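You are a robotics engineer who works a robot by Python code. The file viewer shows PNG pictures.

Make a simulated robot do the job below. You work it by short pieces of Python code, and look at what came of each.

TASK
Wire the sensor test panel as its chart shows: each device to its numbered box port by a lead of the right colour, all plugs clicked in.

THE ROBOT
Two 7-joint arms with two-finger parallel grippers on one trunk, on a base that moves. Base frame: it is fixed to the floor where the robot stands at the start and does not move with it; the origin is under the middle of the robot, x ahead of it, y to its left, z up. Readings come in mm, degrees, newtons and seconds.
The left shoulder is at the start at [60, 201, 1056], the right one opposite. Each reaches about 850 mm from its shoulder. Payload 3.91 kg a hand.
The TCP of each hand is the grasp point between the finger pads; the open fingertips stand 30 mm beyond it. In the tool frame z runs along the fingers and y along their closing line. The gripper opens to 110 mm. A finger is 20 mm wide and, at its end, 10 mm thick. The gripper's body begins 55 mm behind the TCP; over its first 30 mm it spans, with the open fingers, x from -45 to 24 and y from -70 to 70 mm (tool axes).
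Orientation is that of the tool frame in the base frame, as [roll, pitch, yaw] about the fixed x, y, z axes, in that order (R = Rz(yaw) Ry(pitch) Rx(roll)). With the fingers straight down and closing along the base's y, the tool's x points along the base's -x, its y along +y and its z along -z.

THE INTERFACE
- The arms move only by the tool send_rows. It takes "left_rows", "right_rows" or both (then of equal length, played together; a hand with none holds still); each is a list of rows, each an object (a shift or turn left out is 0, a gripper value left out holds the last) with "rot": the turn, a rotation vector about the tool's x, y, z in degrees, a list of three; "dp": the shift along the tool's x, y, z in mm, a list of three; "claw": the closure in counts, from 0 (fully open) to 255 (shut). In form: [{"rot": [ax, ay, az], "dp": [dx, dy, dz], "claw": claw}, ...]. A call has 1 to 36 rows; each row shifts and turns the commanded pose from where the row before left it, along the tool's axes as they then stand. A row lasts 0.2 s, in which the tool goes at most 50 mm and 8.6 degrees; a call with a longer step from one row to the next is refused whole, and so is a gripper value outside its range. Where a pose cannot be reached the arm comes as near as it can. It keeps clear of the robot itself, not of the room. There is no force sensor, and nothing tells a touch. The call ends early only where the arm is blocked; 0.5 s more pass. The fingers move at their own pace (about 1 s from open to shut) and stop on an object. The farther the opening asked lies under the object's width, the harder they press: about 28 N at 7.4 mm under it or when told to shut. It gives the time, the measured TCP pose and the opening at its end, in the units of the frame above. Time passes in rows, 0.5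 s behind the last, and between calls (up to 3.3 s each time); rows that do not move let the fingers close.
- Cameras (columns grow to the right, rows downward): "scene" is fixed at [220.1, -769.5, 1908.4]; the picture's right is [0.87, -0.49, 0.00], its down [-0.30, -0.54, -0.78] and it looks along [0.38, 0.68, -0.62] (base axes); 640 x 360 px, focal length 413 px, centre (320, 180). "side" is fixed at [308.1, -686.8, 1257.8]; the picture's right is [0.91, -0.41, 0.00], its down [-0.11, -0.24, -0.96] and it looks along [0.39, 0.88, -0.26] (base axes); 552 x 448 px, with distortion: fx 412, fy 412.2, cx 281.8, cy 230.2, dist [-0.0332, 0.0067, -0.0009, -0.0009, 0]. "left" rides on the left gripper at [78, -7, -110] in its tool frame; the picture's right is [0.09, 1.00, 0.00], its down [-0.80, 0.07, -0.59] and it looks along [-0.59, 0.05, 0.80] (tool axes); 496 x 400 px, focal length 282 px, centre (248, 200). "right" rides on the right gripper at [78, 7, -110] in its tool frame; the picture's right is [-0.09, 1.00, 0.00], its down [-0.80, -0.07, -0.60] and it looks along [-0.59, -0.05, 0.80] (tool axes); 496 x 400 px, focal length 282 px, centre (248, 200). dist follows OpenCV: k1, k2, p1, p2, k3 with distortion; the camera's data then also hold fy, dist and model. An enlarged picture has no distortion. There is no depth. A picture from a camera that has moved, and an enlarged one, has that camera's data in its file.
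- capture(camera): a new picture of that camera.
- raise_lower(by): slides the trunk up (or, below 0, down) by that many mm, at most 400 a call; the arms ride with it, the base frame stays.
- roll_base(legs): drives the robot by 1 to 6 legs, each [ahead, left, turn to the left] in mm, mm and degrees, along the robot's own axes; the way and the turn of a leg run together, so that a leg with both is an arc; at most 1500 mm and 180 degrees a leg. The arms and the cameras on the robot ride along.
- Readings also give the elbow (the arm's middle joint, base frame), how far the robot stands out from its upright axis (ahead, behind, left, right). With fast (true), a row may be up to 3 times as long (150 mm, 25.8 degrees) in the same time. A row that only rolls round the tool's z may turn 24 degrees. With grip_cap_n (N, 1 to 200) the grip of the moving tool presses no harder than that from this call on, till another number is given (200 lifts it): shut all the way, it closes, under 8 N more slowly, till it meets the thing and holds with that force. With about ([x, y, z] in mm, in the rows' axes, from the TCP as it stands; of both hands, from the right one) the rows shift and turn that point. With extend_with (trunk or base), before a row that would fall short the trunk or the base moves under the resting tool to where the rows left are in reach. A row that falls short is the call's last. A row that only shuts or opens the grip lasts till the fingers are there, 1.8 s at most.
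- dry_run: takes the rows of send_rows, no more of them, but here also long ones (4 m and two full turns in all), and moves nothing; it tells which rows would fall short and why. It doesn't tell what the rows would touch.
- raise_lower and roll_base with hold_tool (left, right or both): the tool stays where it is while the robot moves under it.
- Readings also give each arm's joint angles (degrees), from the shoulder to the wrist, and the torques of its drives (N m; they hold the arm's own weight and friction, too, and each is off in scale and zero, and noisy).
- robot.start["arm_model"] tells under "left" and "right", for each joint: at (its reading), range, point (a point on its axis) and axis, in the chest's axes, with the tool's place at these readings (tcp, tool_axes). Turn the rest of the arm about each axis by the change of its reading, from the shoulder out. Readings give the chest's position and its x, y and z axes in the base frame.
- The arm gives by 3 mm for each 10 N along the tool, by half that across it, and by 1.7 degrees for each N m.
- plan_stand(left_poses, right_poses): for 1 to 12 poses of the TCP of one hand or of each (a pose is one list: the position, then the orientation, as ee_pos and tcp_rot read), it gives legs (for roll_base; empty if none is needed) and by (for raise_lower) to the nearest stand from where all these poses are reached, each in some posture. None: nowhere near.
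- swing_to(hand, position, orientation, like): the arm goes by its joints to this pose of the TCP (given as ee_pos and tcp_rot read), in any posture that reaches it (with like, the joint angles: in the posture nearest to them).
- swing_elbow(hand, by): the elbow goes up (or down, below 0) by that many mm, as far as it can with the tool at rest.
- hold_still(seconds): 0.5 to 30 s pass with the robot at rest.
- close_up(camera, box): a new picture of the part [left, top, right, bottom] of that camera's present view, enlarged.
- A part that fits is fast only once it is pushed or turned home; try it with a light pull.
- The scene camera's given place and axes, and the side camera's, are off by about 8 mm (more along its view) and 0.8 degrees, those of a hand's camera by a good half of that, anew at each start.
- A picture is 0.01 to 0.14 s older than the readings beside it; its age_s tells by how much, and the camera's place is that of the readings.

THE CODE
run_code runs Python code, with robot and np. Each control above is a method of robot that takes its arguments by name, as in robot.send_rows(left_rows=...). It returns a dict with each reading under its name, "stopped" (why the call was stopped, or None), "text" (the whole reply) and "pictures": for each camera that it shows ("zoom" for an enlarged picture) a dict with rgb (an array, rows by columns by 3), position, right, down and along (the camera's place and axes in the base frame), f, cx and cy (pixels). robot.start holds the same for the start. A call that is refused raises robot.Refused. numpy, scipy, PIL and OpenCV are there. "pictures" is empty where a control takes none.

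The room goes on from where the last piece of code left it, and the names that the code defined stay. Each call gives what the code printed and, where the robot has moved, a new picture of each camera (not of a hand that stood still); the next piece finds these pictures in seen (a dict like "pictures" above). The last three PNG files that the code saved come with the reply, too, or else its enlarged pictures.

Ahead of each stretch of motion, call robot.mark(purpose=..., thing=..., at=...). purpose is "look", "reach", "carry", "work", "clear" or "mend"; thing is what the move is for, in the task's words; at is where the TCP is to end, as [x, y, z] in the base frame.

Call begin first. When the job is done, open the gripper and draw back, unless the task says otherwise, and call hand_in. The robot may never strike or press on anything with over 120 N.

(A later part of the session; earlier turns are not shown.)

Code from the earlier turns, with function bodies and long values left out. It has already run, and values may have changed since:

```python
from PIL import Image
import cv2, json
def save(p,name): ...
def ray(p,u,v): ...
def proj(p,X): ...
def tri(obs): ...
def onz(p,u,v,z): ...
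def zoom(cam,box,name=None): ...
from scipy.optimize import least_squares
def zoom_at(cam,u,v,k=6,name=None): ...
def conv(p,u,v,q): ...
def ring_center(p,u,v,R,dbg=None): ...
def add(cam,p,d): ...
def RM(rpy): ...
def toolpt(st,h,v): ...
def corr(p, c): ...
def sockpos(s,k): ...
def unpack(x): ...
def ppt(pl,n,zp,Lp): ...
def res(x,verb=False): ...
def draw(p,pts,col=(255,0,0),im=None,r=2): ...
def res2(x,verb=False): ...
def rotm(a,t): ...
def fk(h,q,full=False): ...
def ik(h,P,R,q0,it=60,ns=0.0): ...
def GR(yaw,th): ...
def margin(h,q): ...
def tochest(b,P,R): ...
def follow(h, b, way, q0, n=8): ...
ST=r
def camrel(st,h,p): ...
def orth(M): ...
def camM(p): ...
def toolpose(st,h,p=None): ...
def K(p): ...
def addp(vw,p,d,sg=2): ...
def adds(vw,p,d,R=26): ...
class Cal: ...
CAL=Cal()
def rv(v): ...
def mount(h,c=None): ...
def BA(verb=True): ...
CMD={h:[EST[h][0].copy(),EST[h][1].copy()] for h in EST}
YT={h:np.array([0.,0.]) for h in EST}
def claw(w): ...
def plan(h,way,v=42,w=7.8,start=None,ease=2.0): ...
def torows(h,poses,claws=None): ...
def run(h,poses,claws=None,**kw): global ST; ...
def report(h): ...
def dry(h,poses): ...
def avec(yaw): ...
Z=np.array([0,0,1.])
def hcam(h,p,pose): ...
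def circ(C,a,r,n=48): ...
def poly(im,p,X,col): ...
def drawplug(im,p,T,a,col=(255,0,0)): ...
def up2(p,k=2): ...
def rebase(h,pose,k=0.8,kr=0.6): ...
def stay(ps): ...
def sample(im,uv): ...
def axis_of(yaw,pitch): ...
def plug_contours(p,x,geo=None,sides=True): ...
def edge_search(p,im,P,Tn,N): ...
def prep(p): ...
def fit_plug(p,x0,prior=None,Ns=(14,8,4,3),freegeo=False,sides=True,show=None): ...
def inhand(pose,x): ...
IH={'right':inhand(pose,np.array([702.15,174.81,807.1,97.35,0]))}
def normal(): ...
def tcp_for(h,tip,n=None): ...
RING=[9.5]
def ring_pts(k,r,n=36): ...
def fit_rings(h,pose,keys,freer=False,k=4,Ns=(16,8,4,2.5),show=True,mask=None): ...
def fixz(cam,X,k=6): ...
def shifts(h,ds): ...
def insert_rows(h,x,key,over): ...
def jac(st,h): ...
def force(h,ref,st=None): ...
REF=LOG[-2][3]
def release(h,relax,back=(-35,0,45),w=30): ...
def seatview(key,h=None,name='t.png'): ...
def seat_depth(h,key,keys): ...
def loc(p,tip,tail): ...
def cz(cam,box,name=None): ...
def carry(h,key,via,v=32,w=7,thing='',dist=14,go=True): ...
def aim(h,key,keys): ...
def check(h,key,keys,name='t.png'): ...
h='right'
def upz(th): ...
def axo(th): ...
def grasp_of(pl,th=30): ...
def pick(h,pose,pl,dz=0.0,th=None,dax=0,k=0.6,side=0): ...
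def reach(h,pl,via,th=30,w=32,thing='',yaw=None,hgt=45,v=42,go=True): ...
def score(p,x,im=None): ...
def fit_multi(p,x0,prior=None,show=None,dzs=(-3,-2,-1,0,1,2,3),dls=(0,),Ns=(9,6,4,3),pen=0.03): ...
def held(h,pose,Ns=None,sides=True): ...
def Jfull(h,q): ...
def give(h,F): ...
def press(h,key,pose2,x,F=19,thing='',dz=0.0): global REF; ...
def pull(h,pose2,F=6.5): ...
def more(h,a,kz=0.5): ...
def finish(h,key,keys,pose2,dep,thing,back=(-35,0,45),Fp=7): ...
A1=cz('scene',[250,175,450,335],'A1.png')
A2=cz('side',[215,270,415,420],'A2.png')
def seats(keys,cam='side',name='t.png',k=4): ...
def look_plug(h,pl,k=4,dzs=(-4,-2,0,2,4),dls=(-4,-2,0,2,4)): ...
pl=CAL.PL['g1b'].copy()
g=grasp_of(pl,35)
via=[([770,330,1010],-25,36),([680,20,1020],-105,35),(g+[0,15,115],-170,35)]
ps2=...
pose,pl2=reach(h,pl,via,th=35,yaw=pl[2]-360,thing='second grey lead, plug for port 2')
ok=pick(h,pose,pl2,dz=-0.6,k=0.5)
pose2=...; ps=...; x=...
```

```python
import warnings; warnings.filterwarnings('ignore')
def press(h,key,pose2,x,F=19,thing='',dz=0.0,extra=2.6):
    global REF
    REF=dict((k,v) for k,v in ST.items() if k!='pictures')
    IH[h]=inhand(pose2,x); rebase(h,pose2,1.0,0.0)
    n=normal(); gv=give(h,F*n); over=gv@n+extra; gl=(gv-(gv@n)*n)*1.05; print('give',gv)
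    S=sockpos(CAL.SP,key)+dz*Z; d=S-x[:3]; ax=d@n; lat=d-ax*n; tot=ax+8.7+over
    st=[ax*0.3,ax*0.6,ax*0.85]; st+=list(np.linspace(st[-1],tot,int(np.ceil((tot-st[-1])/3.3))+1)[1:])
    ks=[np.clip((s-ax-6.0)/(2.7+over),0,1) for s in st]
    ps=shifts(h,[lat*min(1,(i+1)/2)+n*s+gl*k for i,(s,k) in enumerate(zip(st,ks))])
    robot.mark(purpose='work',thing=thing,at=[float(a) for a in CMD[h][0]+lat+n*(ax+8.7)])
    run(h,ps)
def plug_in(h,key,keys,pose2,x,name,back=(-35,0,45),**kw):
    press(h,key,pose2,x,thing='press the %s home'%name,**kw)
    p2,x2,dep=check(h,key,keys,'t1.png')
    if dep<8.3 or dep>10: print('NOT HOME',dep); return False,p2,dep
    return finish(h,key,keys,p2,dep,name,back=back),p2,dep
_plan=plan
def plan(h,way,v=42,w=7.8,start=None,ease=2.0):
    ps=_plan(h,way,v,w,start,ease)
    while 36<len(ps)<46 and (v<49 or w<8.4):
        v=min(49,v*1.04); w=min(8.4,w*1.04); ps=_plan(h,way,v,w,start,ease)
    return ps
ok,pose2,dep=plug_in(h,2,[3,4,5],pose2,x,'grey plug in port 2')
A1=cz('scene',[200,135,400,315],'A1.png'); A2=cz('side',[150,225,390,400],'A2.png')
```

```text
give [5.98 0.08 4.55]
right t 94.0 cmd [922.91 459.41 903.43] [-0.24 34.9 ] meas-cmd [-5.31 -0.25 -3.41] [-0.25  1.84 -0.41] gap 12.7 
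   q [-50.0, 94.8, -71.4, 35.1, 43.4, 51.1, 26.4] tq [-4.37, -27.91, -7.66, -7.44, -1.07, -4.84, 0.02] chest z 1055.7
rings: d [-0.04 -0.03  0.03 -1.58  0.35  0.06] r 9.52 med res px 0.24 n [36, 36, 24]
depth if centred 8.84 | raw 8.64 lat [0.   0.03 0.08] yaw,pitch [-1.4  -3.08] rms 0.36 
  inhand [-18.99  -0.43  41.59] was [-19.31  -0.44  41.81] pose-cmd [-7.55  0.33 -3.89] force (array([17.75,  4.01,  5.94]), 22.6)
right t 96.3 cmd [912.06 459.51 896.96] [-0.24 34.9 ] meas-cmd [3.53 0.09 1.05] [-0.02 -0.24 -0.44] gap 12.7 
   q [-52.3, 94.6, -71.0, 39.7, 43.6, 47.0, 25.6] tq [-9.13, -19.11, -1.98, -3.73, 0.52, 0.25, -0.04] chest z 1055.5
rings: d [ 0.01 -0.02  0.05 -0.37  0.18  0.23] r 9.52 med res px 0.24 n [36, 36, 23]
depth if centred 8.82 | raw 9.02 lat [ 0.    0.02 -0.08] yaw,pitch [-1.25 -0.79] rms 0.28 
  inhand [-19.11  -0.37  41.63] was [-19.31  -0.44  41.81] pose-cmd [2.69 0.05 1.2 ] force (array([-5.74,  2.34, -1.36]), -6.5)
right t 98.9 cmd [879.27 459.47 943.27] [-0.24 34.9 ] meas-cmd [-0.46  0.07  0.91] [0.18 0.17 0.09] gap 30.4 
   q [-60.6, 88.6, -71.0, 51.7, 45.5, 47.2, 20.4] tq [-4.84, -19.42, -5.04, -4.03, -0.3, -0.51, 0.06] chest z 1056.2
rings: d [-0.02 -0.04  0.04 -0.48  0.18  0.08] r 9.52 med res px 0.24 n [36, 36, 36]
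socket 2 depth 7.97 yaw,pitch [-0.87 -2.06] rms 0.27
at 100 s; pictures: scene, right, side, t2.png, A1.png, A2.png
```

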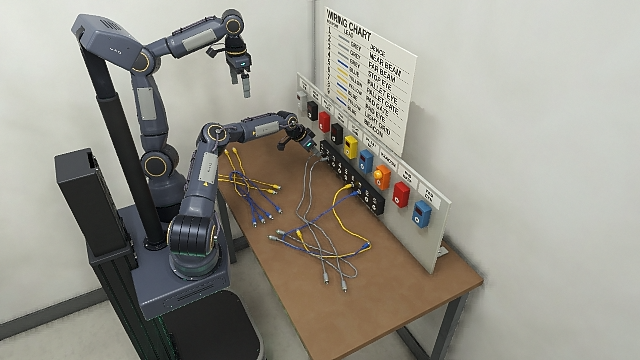

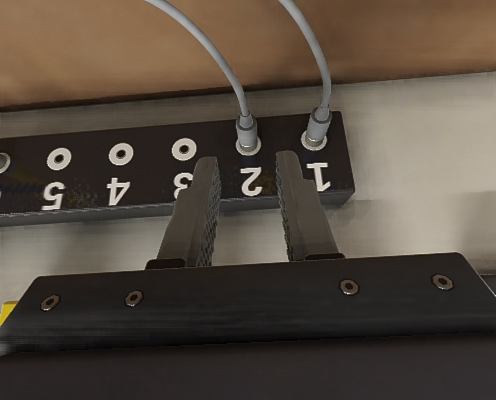

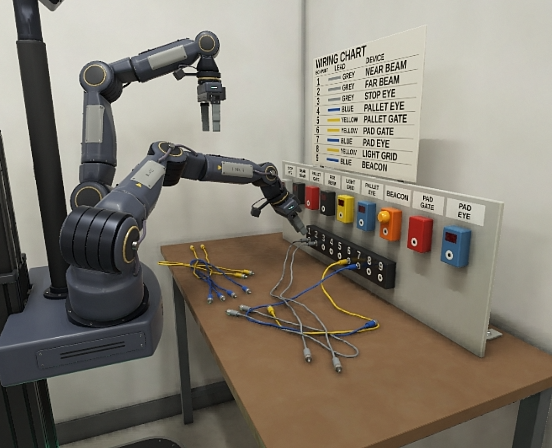

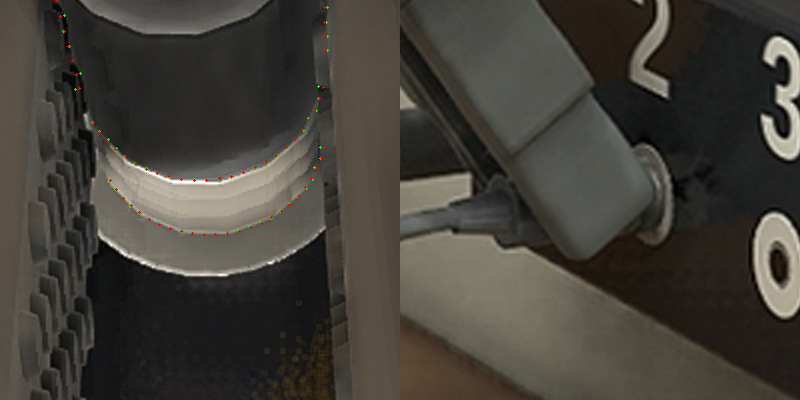

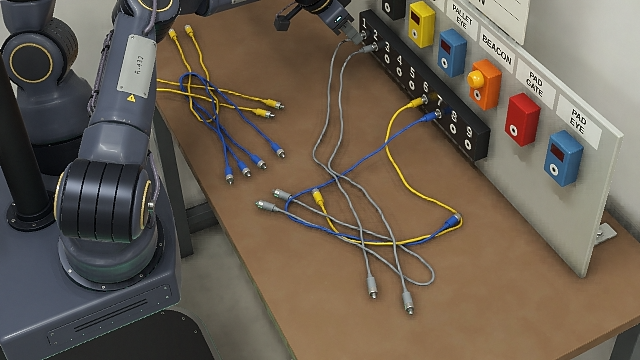

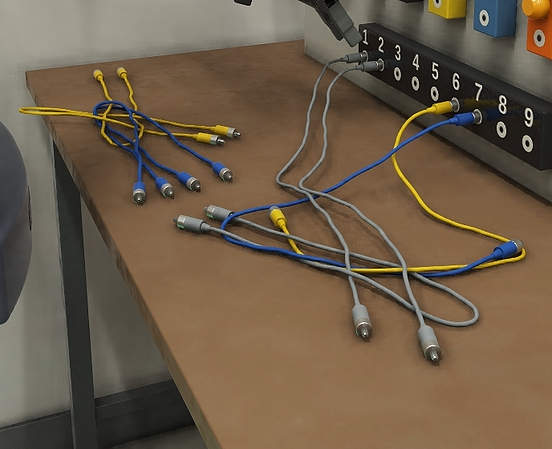

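```python
pl=CAL.PL['y2b'].copy(); loc(A1,(284,107),(260,100)); print(pl)
rebase(h,toolpose(ST,h),0.5,0.5); g=grasp_of(pl,30); c=CMD[h][0]
pose,pl2=reach(h,pl,[([770,465,945],-30,32)],th=30,thing='second yellow lead, plug for port 8',v=36); print(ST['right_elbow'])
```

```text
loc [718.85 447.41] -52.5 len 56.4
[720.5  444.72 -54.8 ]
10 every row is in reach
right t 106.0 cmd [698.16 476.4  875.78] [-54.8  30. ] meas-cmd [2.21 3.38 1.41] [-0.24  0.1  -0.03] gap 31.7 
   q [-77.0, 95.8, -66.0, 56.8, 30.9, 73.2, 90.8] tq [-3.22, -19.4, -4.96, -3.04, -0.52, 0.12, -0.05] chest z 1056.6
plug [721.34 444.46 806.62 -54.68  -0.01] 0.27 free [721.08 444.82 806.77 -54.77  -0.61] 0.27 was [720.5  444.72 -54.8 ]
[373.3, 423.8, 1139.4]
at 106 s; pictures: scene, right, side, t.png
```

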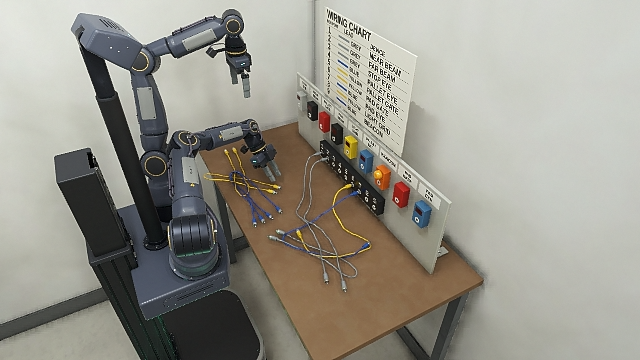

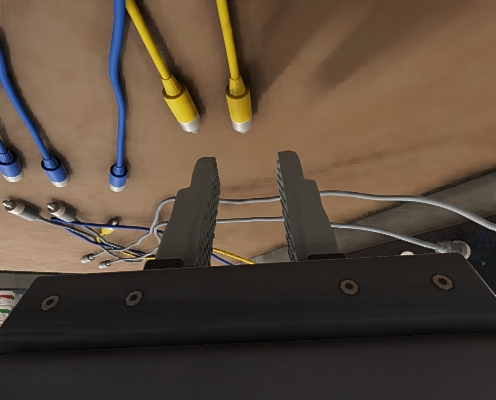

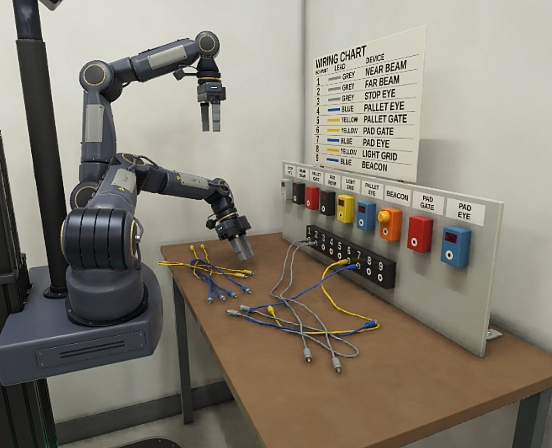

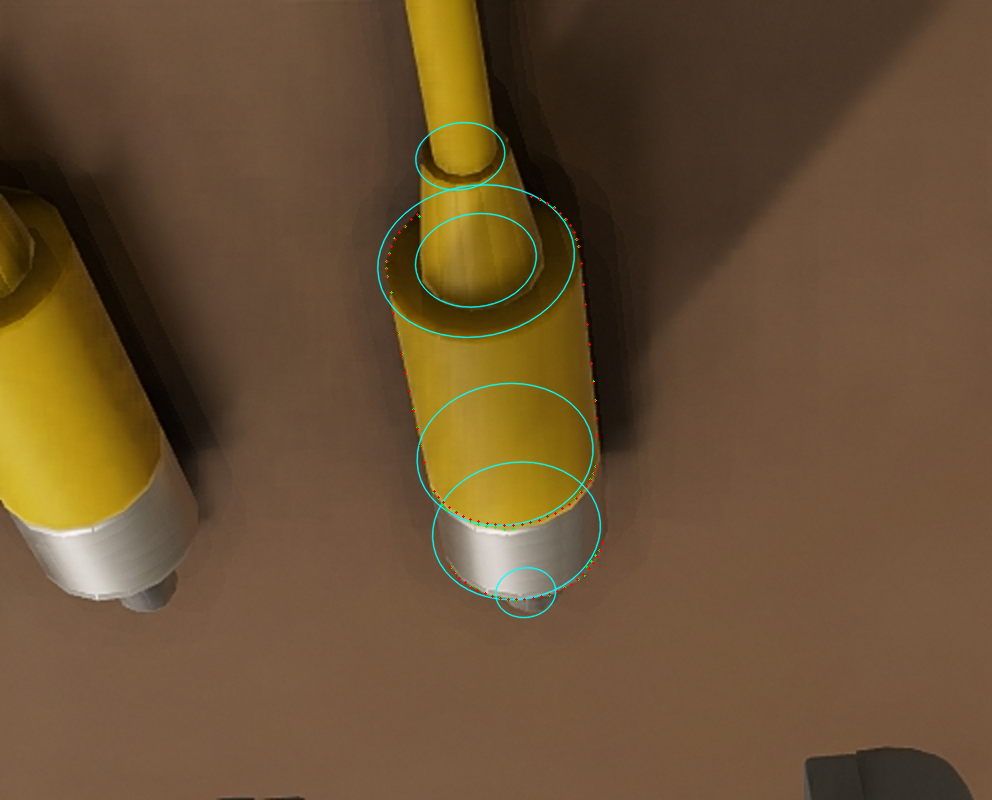

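```python
def pick(h,pose,pl,dz=-0.6,th=None,dax=0,k=0.5,side=0,w=None,pitch=0):
    rebase(h,pose,k,0.5); th=YT[h][1] if th is None else th
    yaw=pl[2]+360*round((YT[h][0]-pl[2])/360)
    g=grasp_of(pl,th)+dz*Z-dax*avec(pl[2])
    IH[h]=inhand((g,GR(yaw,th)),np.array([pl[0],pl[1],CAL.ZP,pl[2],pitch])); g=g+side*avec(pl[2]+90)
    ps=plan(h,[(g+[0,0,18],yaw,th),(g,yaw,th)],v=17,w=5); ps+=[ps[-1]]
    r=run(h,ps,[None if w is None else claw(w)]*(len(ps)-1)+[255])
    W0=zoom(h,[0,0,496,400]); pose=toolpose(ST,h,W0); x,rms,im=held(h,pose); ih=inhand(pose,x)
    print('held',x,round(rms,2),ih,'planned',IH[h]); Image.fromarray(im[::2,::2]).save('held.png')
    ok=11.5<ST[h+'_finger_gap']<14.5 and np.linalg.norm(ih[0]-IH[h][0])<5 and rms<0.9 and np.degrees(np.arccos(ih[1]@IH[h][1]))<5
    if ok: IH[h]=ih
    return ok
ok=pick(h,pose,pl2,dz=-1.0,side=1.5,w=28)
if ok:
    c=CMD[h][0]; y0=YT[h][0]
    ps=carry(h,8,[(c+[5,-7,35],y0,30),([745,400,925],-48,30),([800,270,945],-30,30),([835,180,925],-10,30)],v=30,thing='second yellow lead, plug to port 8')
    pose2,x=aim(h,8,[4,5,9])
```

```text
right t 111.2 cmd [700.15 476.96 829.78] [-54.68  30.  ] meas-cmd [-1.24  1.54  1.8 ] [-0.13 -0.13 -0.02] gap 13.0 
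   q [-75.2, 97.7, -59.4, 57.0, 26.3, 67.7, 95.3] tq [-2.44, -17.51, -3.62, -3.09, -0.09, -0.45, 0.09] chest z 1056.2
held [722.05 444.71 807.27 -55.56  -0.7 ] 0.49 (array([-23.33,  -0.45,  41.15]), array([-0.86, -0.01,  0.51])) planned (array([-22.23,  -0.  ,  39.02]), array([-0.87, -0.  ,  0.5 ]))
19 every row is in reach
right t 118.9 cmd [886.98 159.96 899.  ] [ 0.23 30.77] meas-cmd [-0.21 -0.59 -0.29] [ 0.06 -0.06 -0.09] gap 13.0 
   q [-26.1, 54.8, -31.5, 83.5, 4.9, 17.7, 3.3] tq [-6.29, -16.54, -0.92, -5.13, -0.08, -0.69, 0.06] chest z 1057.2
rings: d [-0.01 -0.01 -0.02 -0.92  0.42  0.27] r 9.52 med res px 0.23 n [0, 36, 36]
tip depth -15.71 lat [-0.   -0.15 -0.44] yaw,pitch [-0.66 -0.32] rms 0.58 
  inhand [-23.15  -0.42  41.17] was [-23.33  -0.45  41.15] pose-cmd [-1.58 -0.1  -0.65]
at 119 s; pictures: scene, right, side, held.png, t.png
```

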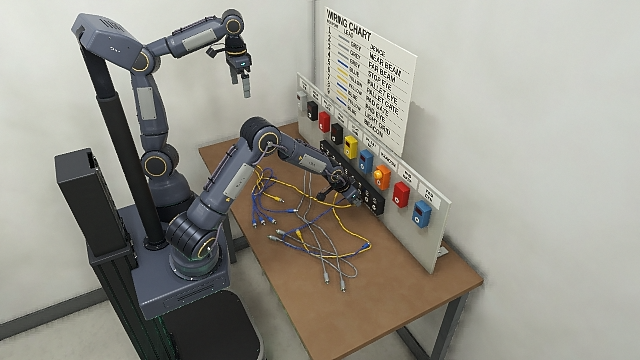

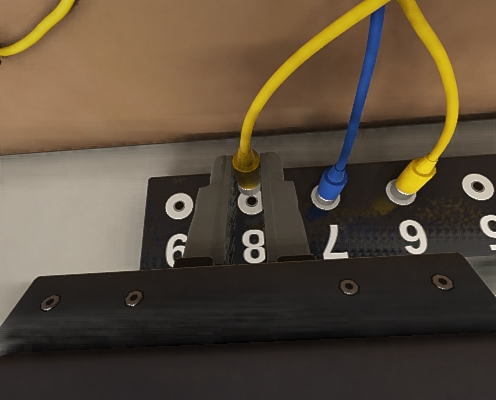

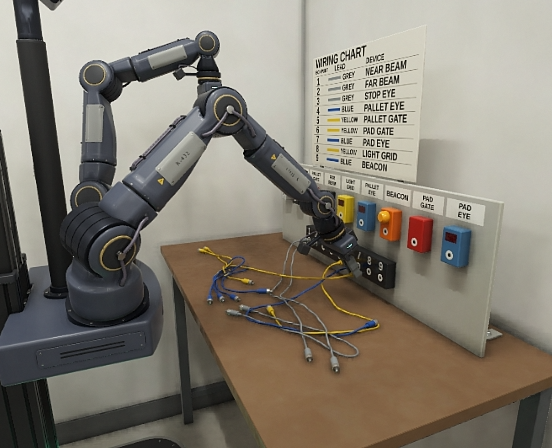

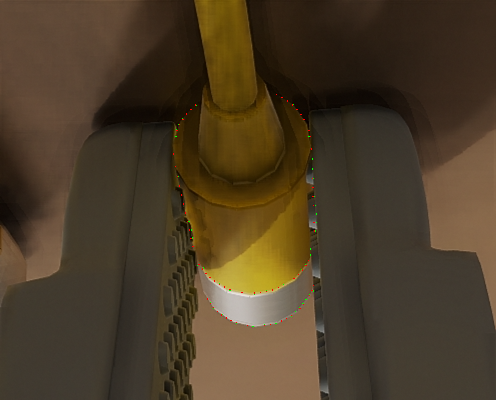

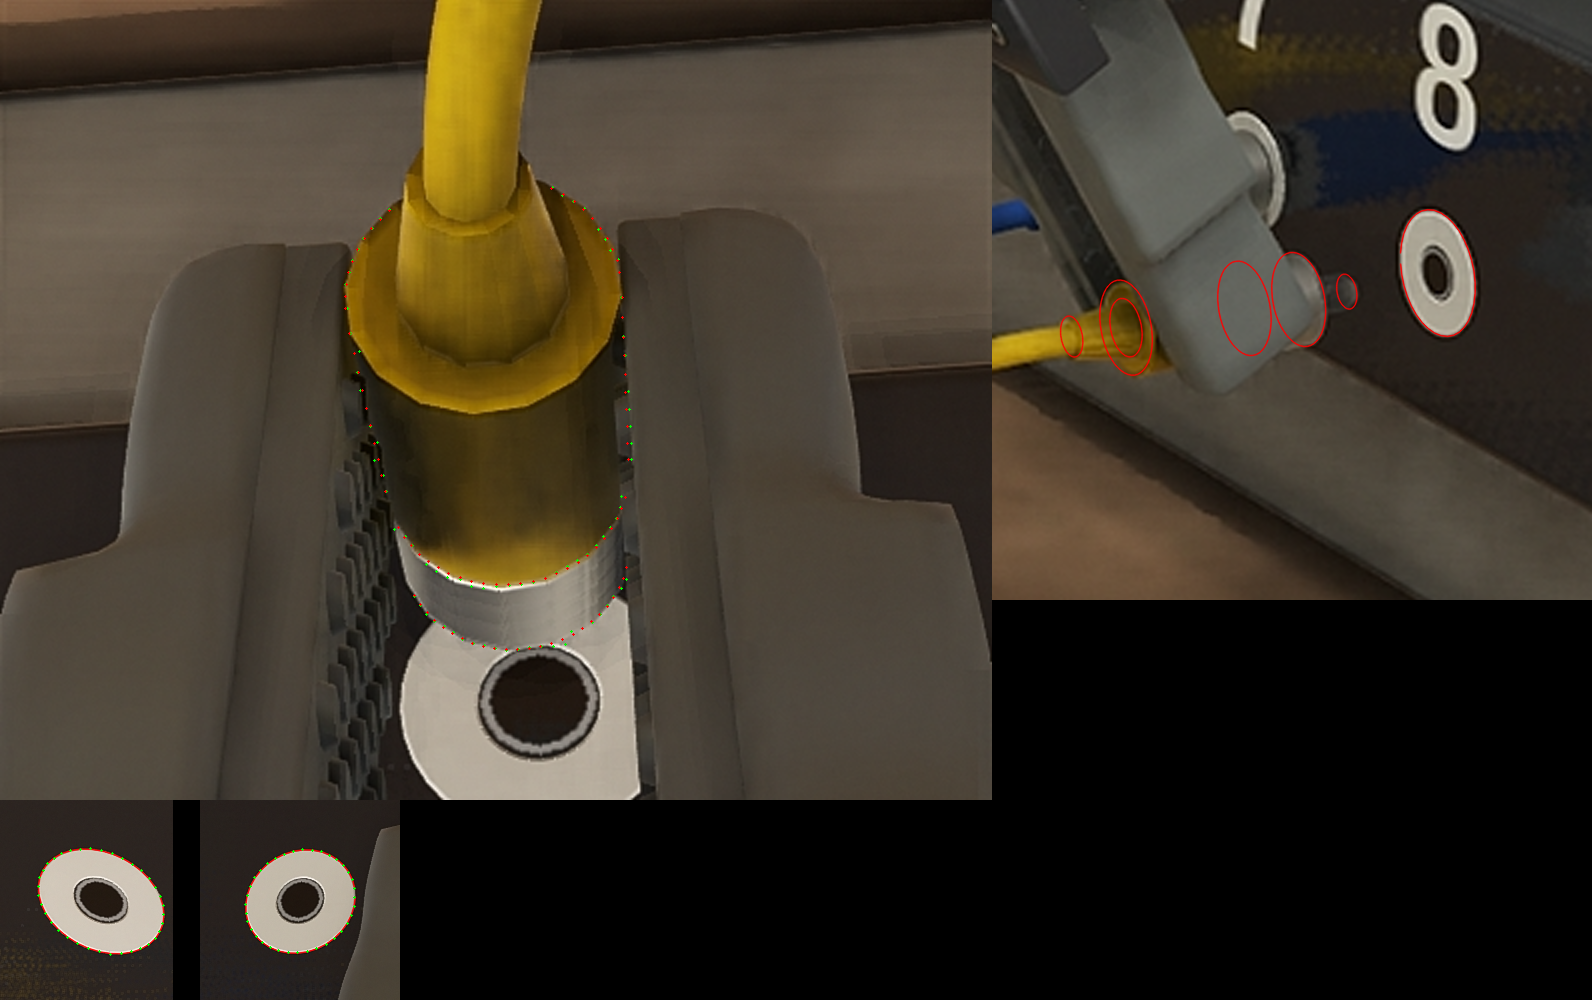

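```python
DONE={1,2,6,7}
def visible(h,pose,P,extra=()):
    cam=pose[0]+pose[1]@mount(h)[0]; n=normal(); t=np.linspace(0.45,0.999,90); X=cam+(P[:,None]-cam)*t[None,:,None]; bad=np.zeros(len(P),bool)
    for k in set(DONE)|set(extra):
        d=X-sockpos(CAL.SP,k); a=-(d@n); l=np.linalg.norm(d+a[...,None]*n,axis=2)
        bad|=((a>0.5)&(a<33)&(l<8.3)).any(1)|((a>=33)&(a<70)&(l<6)).any(1)
    L=(X-pose[0])@pose[1]; gp=ST[h+'_finger_gap']/2
    bad|=((np.abs(L[...,0])<11.5)&(L[...,2]<31.5)&(np.abs(L[...,1])>gp-1.5)&(np.abs(L[...,1])<gp+np.where(L[...,2]>8,11.5,19))).any(1)
    bad|=((L[...,0]<26)&(L[...,0]>-46)&(L[...,2]<-54)&(np.abs(L[...,1])<71)).any(1)
    if gp<8:
        T,A=IH[h]; d=L-T; a=-(d@A); l=np.linalg.norm(d+a[...,None]*A,axis=2); bad|=((a>8)&(a<50)&(l<8)).any(1)
    return ~bad
def fit_rings(h,pose,keys,k=4,Ns=(16,8,4,2.5)):
    full=hcam(h,zoom(h,[0,0,496,400]),pose); Ws=[]
    for kk in keys:
        uv=proj(full,sockpos(CAL.SP,kk))
        if not(0<uv[0]<496 and 0<uv[1]<400): continue
        W=zoom_at(h,*uv,k); Ws.append((kk,W,prep(W)))
    d=np.zeros(6); r=RING[0]
    def ps_(d): return (pose[0]+d[3:6],rv(d[:3])@pose[1])
    for N in Ns:
        D=[]
        for kk,W,im in Ws:
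            p=hcam(h,W,ps_(d)); P,Tn=ring_pts(kk,r); vis=visible(h,ps_(d),P)
            uv=proj(p,P); t=proj(p,P+0.05*Tn)-uv; t/=np.linalg.norm(t,axis=1)[:,None]; n=np.stack([-t[:,1],t[:,0]],1)
            n*=np.sign(((uv-uv.mean(0))*n).sum(1))[:,None]
            ks=np.arange(-N,N+.01,0.25); S=sum(sample(im,uv[:,None]+ks[None,:,None]*n[:,None]+o*t[:,None]) for o in(-1,0,1)).min(2)/3
            g=S[:,:-4]-S[:,4:]; k2=ks[2:-2]; j=(g*(1-0.3*(k2/N)**2)).argmax(1); gs=g[np.arange(len(j)),j]
            ok=vis&(gs>max(1.5,0.4*np.percentile(gs[vis],75) if vis.any() else 0))&(uv[:,0]>5)&(uv[:,0]<491)&(uv[:,1]>5)&(uv[:,1]<395)
            D.append((uv+k2[j][:,None]*n,n,ok))
        def f(y):
            out=[y[:3]/0.15,y[3:6]/3]
            for (kk,W,im),(E,n,ok) in zip(Ws,D):
                out.append((((proj(hcam(h,W,ps_(y)),ring_pts(kk,r)[0])-E)*n).sum(1)/1.5)[ok])
            return np.concatenate(out)
        s=least_squares(f,d,loss='cauchy',f_scale=max(1,N/4)); d=s.x[:6]
    tiles=[]
    for (kk,W,im),(E,n,ok) in zip(Ws,D):
        p=hcam(h,W,ps_(d)); a=W['rgb'].copy(); poly(a,p,ring_pts(kk,r)[0],(255,0,0))
        for e in E[ok]: cv2.circle(a,(int(e[0]),int(e[1])),1,(0,255,0),-1)
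        u,v=proj(p,sockpos(CAL.SP,kk)).astype(int); u=int(np.clip(u,0,496)); v=int(np.clip(v,0,400)); tiles.append(np.pad(a,((100,100),(100,100),(0,0)))[v:v+200,u:u+200])
    print('rings: d',d,'med res px',round(float(np.median(np.abs(s.fun[6:])))*1.5,2),'n',{w[0]:int(x[2].sum()) for w,x in zip(Ws,D)})
    return ps_(d),tiles
pose2,x=aim(h,8,[5,6,7,8,9]); Image.open('t.png').crop((0,800,992,1000)).save('t3.png')
if abs(x[1]-sockpos(CAL.SP,8)[1])<1.5 and abs(x[2]-875.3)<1.5:
    ok,pose2,dep=plug_in(h,8,[5,6,7,9],pose2,x,'yellow plug in port 8')
    if ok: DONE.add(8)
    A1=cz('scene',[195,135,395,305],'A1.png'); A2=cz('side',[170,225,390,385],'A2.png')
```

```text
rings: d [ 0.   -0.01  0.02 -0.88  0.33  0.26] med res px 0.24 n {5: 36, 6: 23, 7: 23, 8: 8, 9: 21}
tip depth -15.58 lat [-0.   -0.2  -0.48] yaw,pitch [-0.62 -0.28] rms 0.54 
  inhand [-23.21  -0.42  41.24] was [-23.33  -0.45  41.15] pose-cmd [-1.54 -0.19 -0.66]
give [7.12 0.24 5.37]
right t 121.1 cmd [919.44 159.94 904.45] [ 0.23 30.77] meas-cmd [-6.55  0.13 -4.25] [-0.02  1.47 -0.13] gap 13.0 
   q [-23.7, 58.0, -30.6, 74.8, 5.0, 24.3, 3.2] tq [-6.87, -22.22, -1.81, -13.41, -0.23, -4.06, -0.05] chest z 1056.6
rings: d [-0.02  0.    0.05 -1.56 -0.02 -0.28] med res px 0.19 n {6: 23, 7: 23, 9: 36}
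depth if centred 8.63 | raw 8.49 lat [0.   0.03 0.07] yaw,pitch [-0.48 -2.35] rms 0.48 
  inhand [-22.72  -0.26  40.83] was [-23.21  -0.42  41.24] pose-cmd [-8.62 -0.25 -4.78] force (array([12.98, -0.28,  6.92]), 17.9)
right t 123.1 cmd [907.13 159.55 896.95] [ 0.23 30.77] meas-cmd [ 4.76 -0.    2.15] [ 0.12 -0.36 -0.09] gap 13.0 
   q [-23.9, 57.3, -30.5, 77.2, 5.0, 20.6, 3.1] tq [-5.51, -15.09, -1.13, -3.25, -0.13, 0.31, 0.08] chest z 1056.8
rings: d [-0.01  0.01  0.04 -1.39  0.13 -0.1 ] med res px 0.23 n {6: 23, 7: 23, 9: 36}
depth if centred 8.69 | raw 8.78 lat [ 0.    0.04 -0.04] yaw,pitch [-0.25 -0.01] rms 0.5 
  inhand [-22.99  -0.21  40.97] was [-23.21  -0.42  41.24] pose-cmd [ 2.87 -0.    1.49] force (array([-4.21, -0.86, -1.11]), -5.1)
right t 125.9 cmd [874.67 159.59 943.51] [ 0.23 30.77] meas-cmd [ 0.4  -1.99 -1.11] [ 0.31 -0.09 -0.04] gap 30.8 
   q [-29.3, 49.0, -33.3, 85.6, 3.5, 21.9, 3.9] tq [-5.43, -14.29, -0.45, -5.92, -0.01, -0.46, 0.01] chest z 1056.7
rings: d [ 0.04 -0.02  0.01 -0.42  0.45 -0.28] med res px 0.03 n {5: 36, 6: 23, 7: 23, 9: 25}
socket 8 depth 8.1 yaw,pitch [-0.93 -1.19] rms 0.28
at 128 s; pictures: scene, right, side, t2.png, A1.png, A2.png
```

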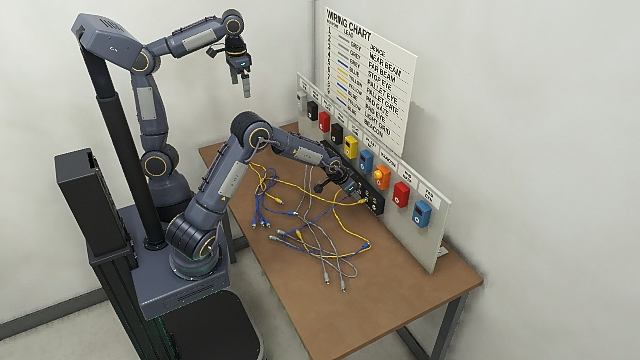

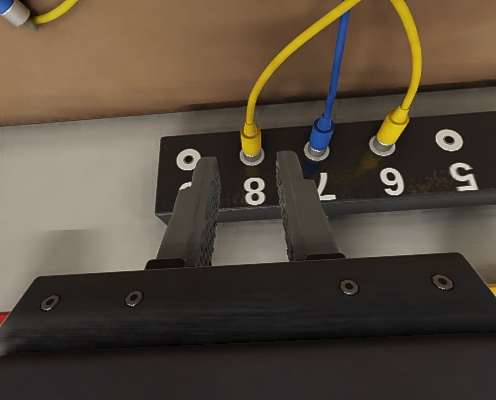

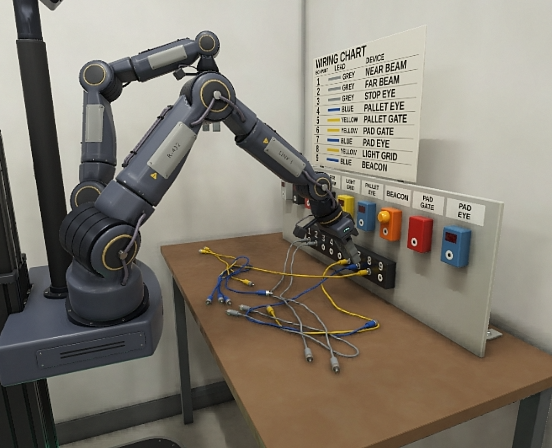

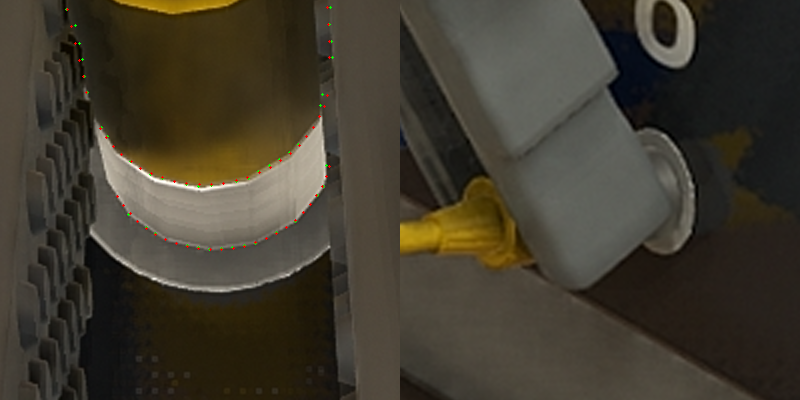

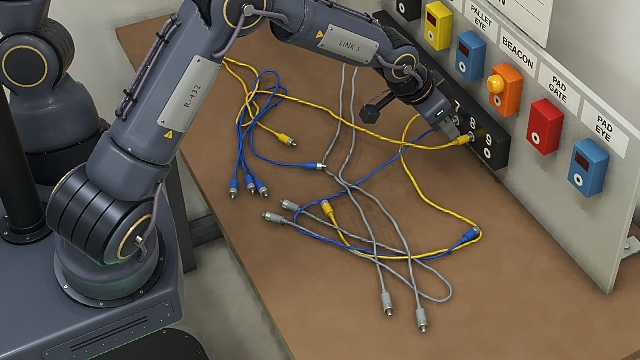

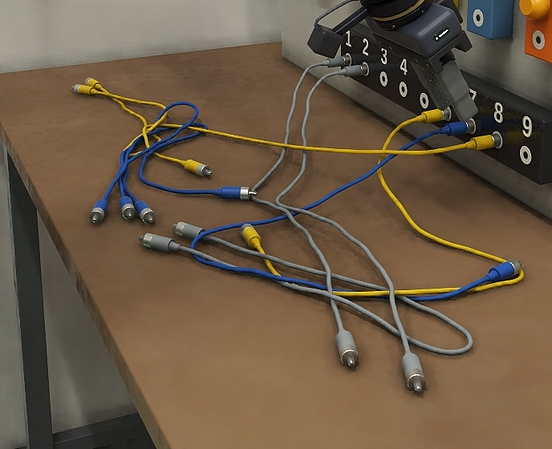

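```python
B1=cz('side',[190,238,300,320],'B1.png'); B2=cz('scene',[235,160,342,232],'B2.png'); B3=zoom('left',[60,0,400,160],'B3.png')
```

```text
at 131 s; pictures: B1.png, B2.png, B3.png
```

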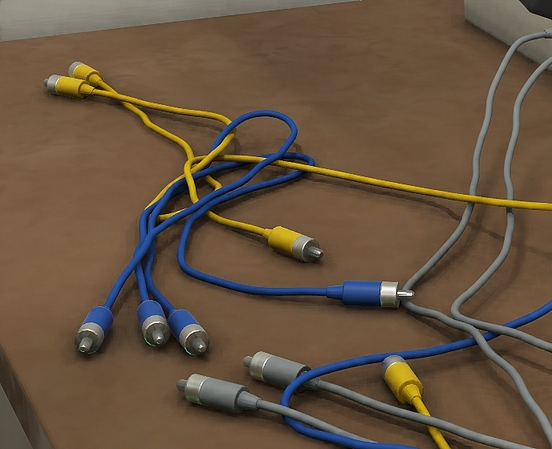

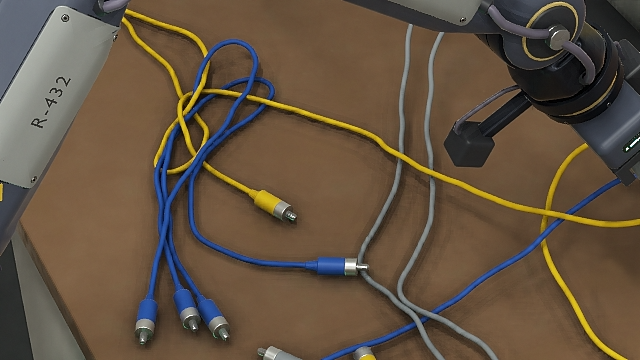

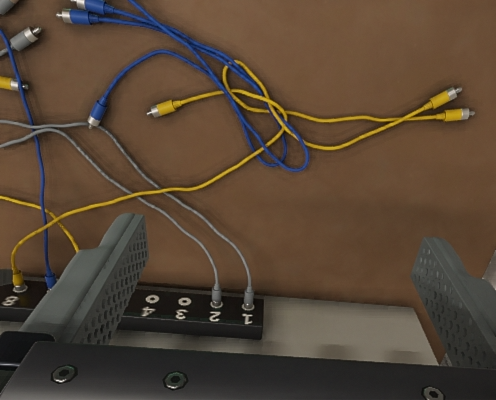

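```python
pl=(loc(B1,(412,294),(328,291))+loc(B2,(368,268),(307,266)))/2
rebase(h,toolpose(ST,h),0.5,0.5); g=grasp_of(pl,30); c=CMD[h][0]
pose,pl2=reach(h,pl,[([770,230,965],-12,30),(g+[12,-8,95],pl[2]+2,30)],th=30,thing='second blue lead, plug for port 9',v=38); print(ST['right_elbow'])
```

```text
loc [713.49 281.91] -29.9 len 46.8
loc [712.6  278.39] -31.5 len 47.2
11 every row is in reach
right t 137.3 cmd [679.71 299.93 875.78] [-30.69  30.  ] meas-cmd [-0.05 -1.08  0.67] [-0.08 -0.17  0.24] gap 31.7 
   q [-78.8, 71.5, -55.0, 108.3, 20.8, 24.1, 55.5] tq [-2.99, -13.63, -4.03, -2.43, -0.28, -0.4, -0.05] chest z 1055.3
plug [712.21 275.84 807.1  -33.73   0.01] 0.46 free [712.38 275.77 807.08 -33.64   0.4 ] 0.53 was [713.04 280.15 -30.69]
[360.9, 365.2, 1262.7]
at 137 s; pictures: scene, right, side, t.png
```

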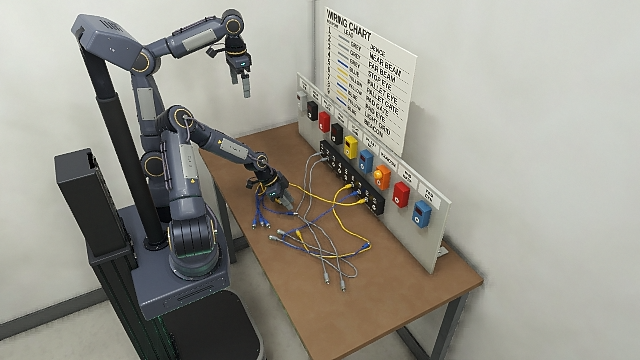

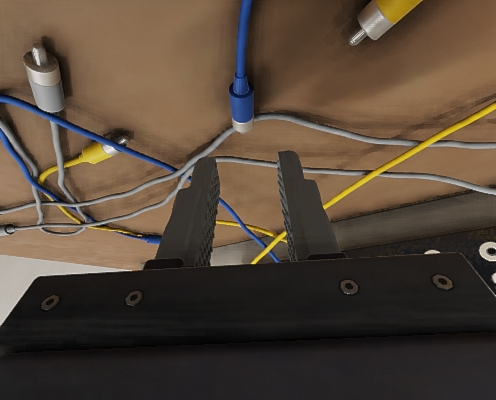

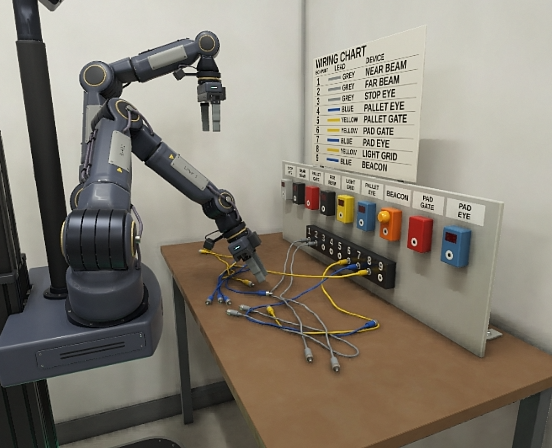

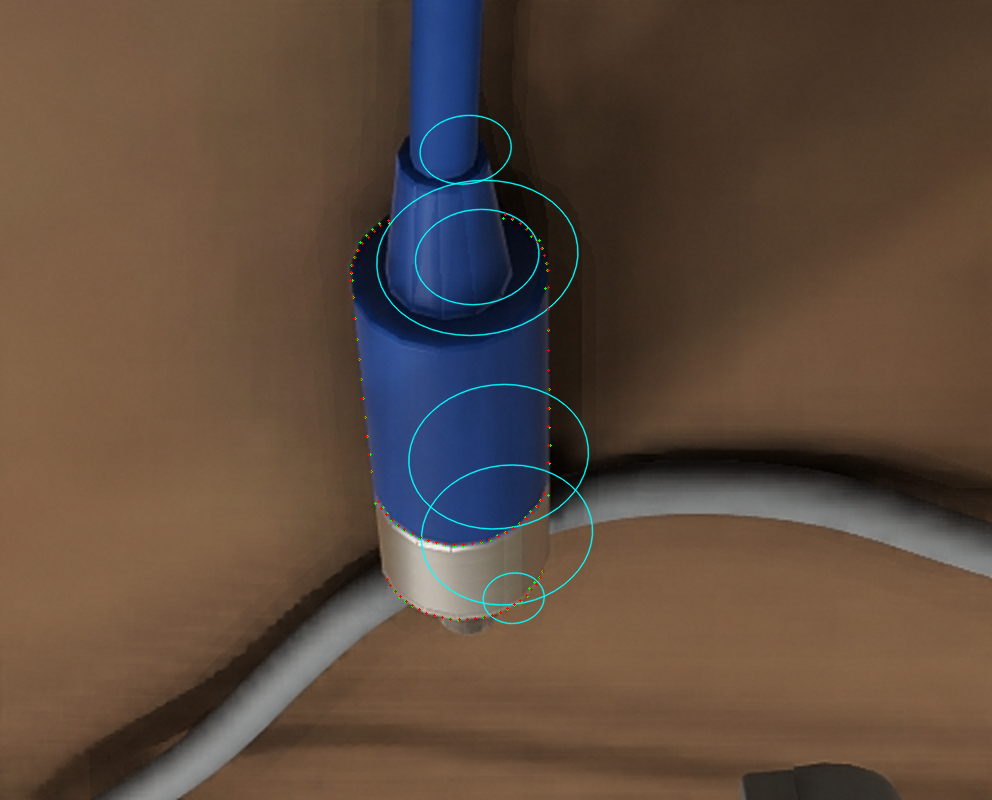

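```python
ok=pick(h,pose,pl2,dz=-1.0)
if ok:
    c=CMD[h][0]; y0=YT[h][0]
    ps=carry(h,9,[(c+[2,-2,40],y0,30),([735,235,935],-33,30),([800,145,945],-20,30),([835,115,922],-6,30)],v=30,thing='second blue lead, plug to port 9')
    pose2,x=aim(h,9,[6,7,8,9])
```

```text
right t 142.7 cmd [679.98 297.37 829.78] [-33.73  30.  ] meas-cmd [1.7  2.88 1.28] [-0.12 -0.19  0.07] gap 12.6 
   q [-76.1, 78.3, -51.9, 106.0, 23.8, 21.4, 59.3] tq [-1.34, -12.56, -3.28, -0.14, -0.21, 0.28, -0.07] chest z 1055.4
held [713.67 277.79 807.59 -33.97   0.79] 0.42 (array([-22.03,  -0.17,  39.67]), array([-0.87, -0.  ,  0.49])) planned (array([-22.23,  -0.  ,  39.02]), array([-0.87, -0.  ,  0.5 ]))
16 every row is in reach
right t 147.0 cmd [888.87 110.16 899.32] [-0.33 29.42] meas-cmd [ 1.56  0.81 -0.73] [ 0.08  0.17 -0.31] gap 12.5 
   q [-18.9, 52.0, -28.2, 81.9, 2.7, 20.5, -0.4] tq [-6.63, -15.97, -0.74, -5.27, -0.1, -0.64, 0.05] chest z 1054.1
rings: d [-0.05 -0.    0.   -1.57  0.07  0.91] med res px 0.22 n {6: 19, 7: 23, 8: 23, 9: 8}
tip depth -14.27 lat [ 0.01  0.51 -0.64] yaw,pitch [-0.94 -0.66] rms 0.5 
  inhand [-21.55  -0.14  39.73] was [-22.03  -0.17  39.67] pose-cmd [ 0.21  0.7  -0.52]
at 151 s; pictures: scene, right, side, held.png, t.png
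```

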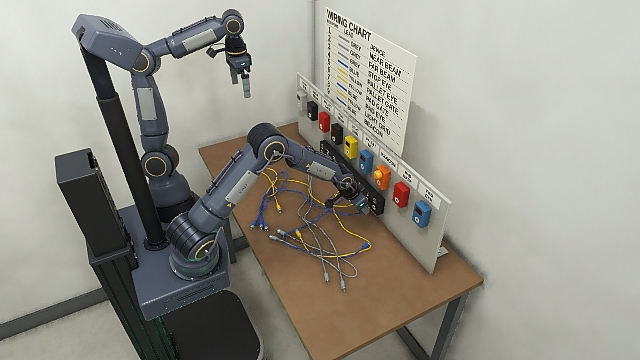

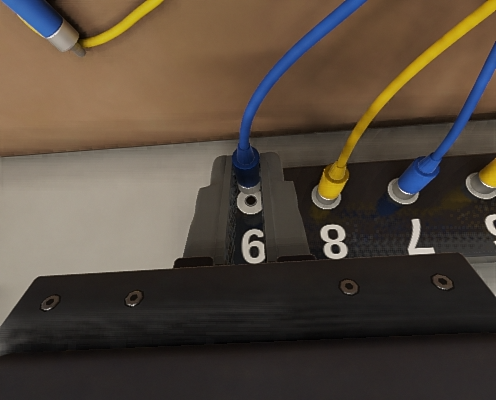

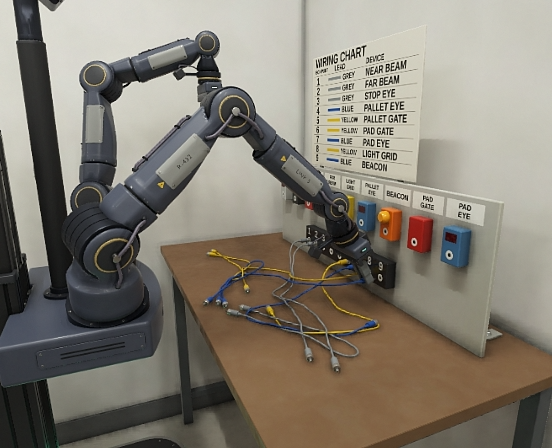

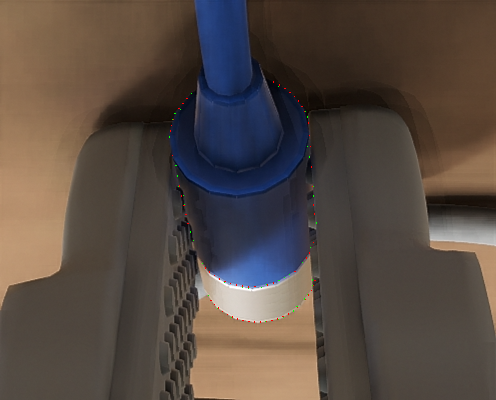

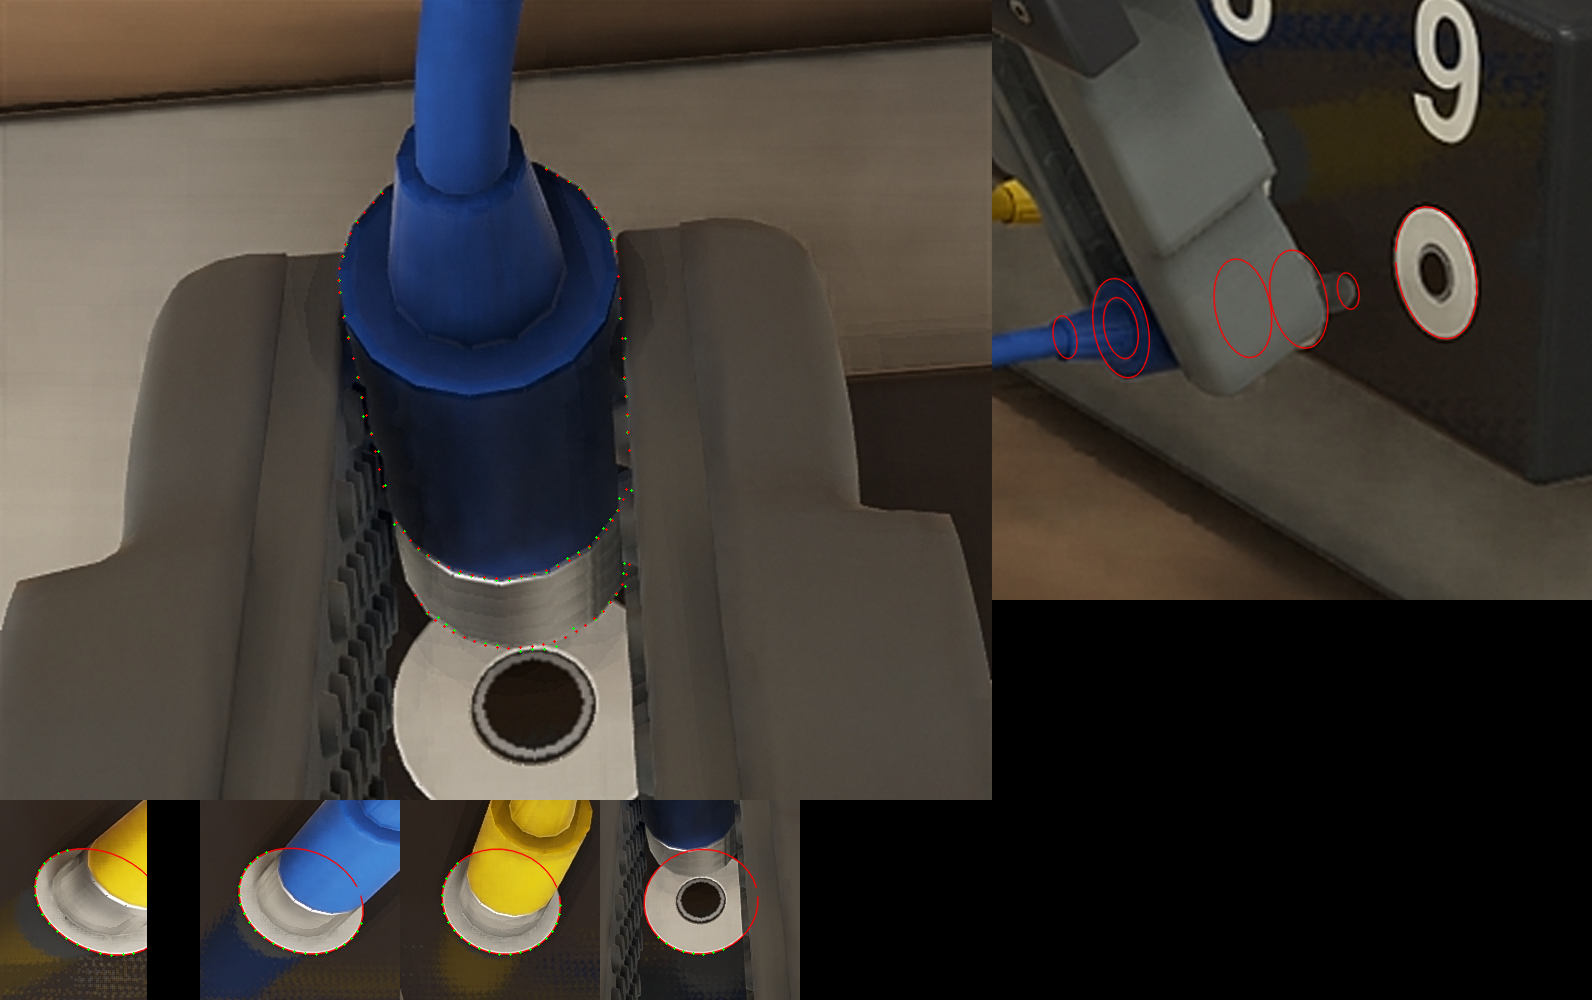

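```python
ok,pose2,dep=plug_in(h,9,[6,7,8,9],pose2,x,'blue plug in port 9')
if ok: DONE.add(9)
B1=cz('side',[190,238,330,335],'B1.png'); B3=zoom('left',[0,0,400,200],'B3.png')
```

```text
give [ 7.34 -0.11  5.32]
right t 153.2 cmd [921.98 109.98 905.02] [-0.33 29.42] meas-cmd [-8.6  -0.12 -3.6 ] [0.12 1.79 0.1 ] gap 12.5 
   q [-16.4, 55.3, -26.8, 73.2, 2.9, 27.1, -1.1] tq [-6.89, -21.6, -0.93, -14.02, -0.17, -4.29, 0.01] chest z 1056.2
rings: d [-0.03  0.    0.01 -0.31 -0.09  0.05] med res px 0.12 n {7: 23, 8: 23, 9: 6}
depth if centred 8.56 | raw 8.3 lat [-0.   -0.08  0.13] yaw,pitch [-0.48 -2.79] rms 0.44 
  inhand [-21.14  -0.1   39.49] was [-21.55  -0.14  39.73] pose-cmd [-9.16 -0.28 -4.68] force (array([14.65, -0.98,  6.27]), 18.9)
right t 155.7 cmd [908.94 109.83 897.53] [-0.33 29.42] meas-cmd [ 3.26 -0.1   1.11] [-0.02 -0.73  0.13] gap 12.5 
   q [-17.0, 54.2, -27.1, 76.9, 2.7, 22.1, -1.1] tq [-5.54, -14.5, -0.08, -1.11, -0.14, 1.41, -0.05] chest z 1054.6
rings: d [ 0.02  0.   -0.02 -0.99  0.34  0.36] med res px 0.22 n {7: 23, 8: 23, 9: 6}
depth if centred 8.05 | raw 8.11 lat [-0.   -0.02 -0.03] yaw,pitch [-0.41  0.12] rms 0.27 
  inhand [-21.36  -0.09  39.49] was [-21.55  -0.14  39.73] pose-cmd [ 2.44 -0.07  1.19] force (array([-10.16,   0.35,  -0.34]), -10.4)
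right t 159.0 cmd [876.55 109.78 944.07] [-0.33 29.42] meas-cmd [ 1.2  -0.06 -1.49] [-0.07  0.12  0.07] gap 30.6 
   q [-22.1, 46.2, -29.9, 84.2, 1.1, 24.5, 0.2] tq [-6.12, -14.55, -0.45, -5.81, -0.02, -0.58, 0.06] chest z 1055.2
rings: d [ 0.    0.   -0.01 -0.87  0.51 -0.02] med res px 0.04 n {6: 23, 7: 23, 8: 23, 9: 26}
socket 9 depth 19.29 yaw,pitch [-0.9  24.95] rms 0.77
at 161 s; pictures: scene, right, side, t2.png, B1.png, B3.png
```

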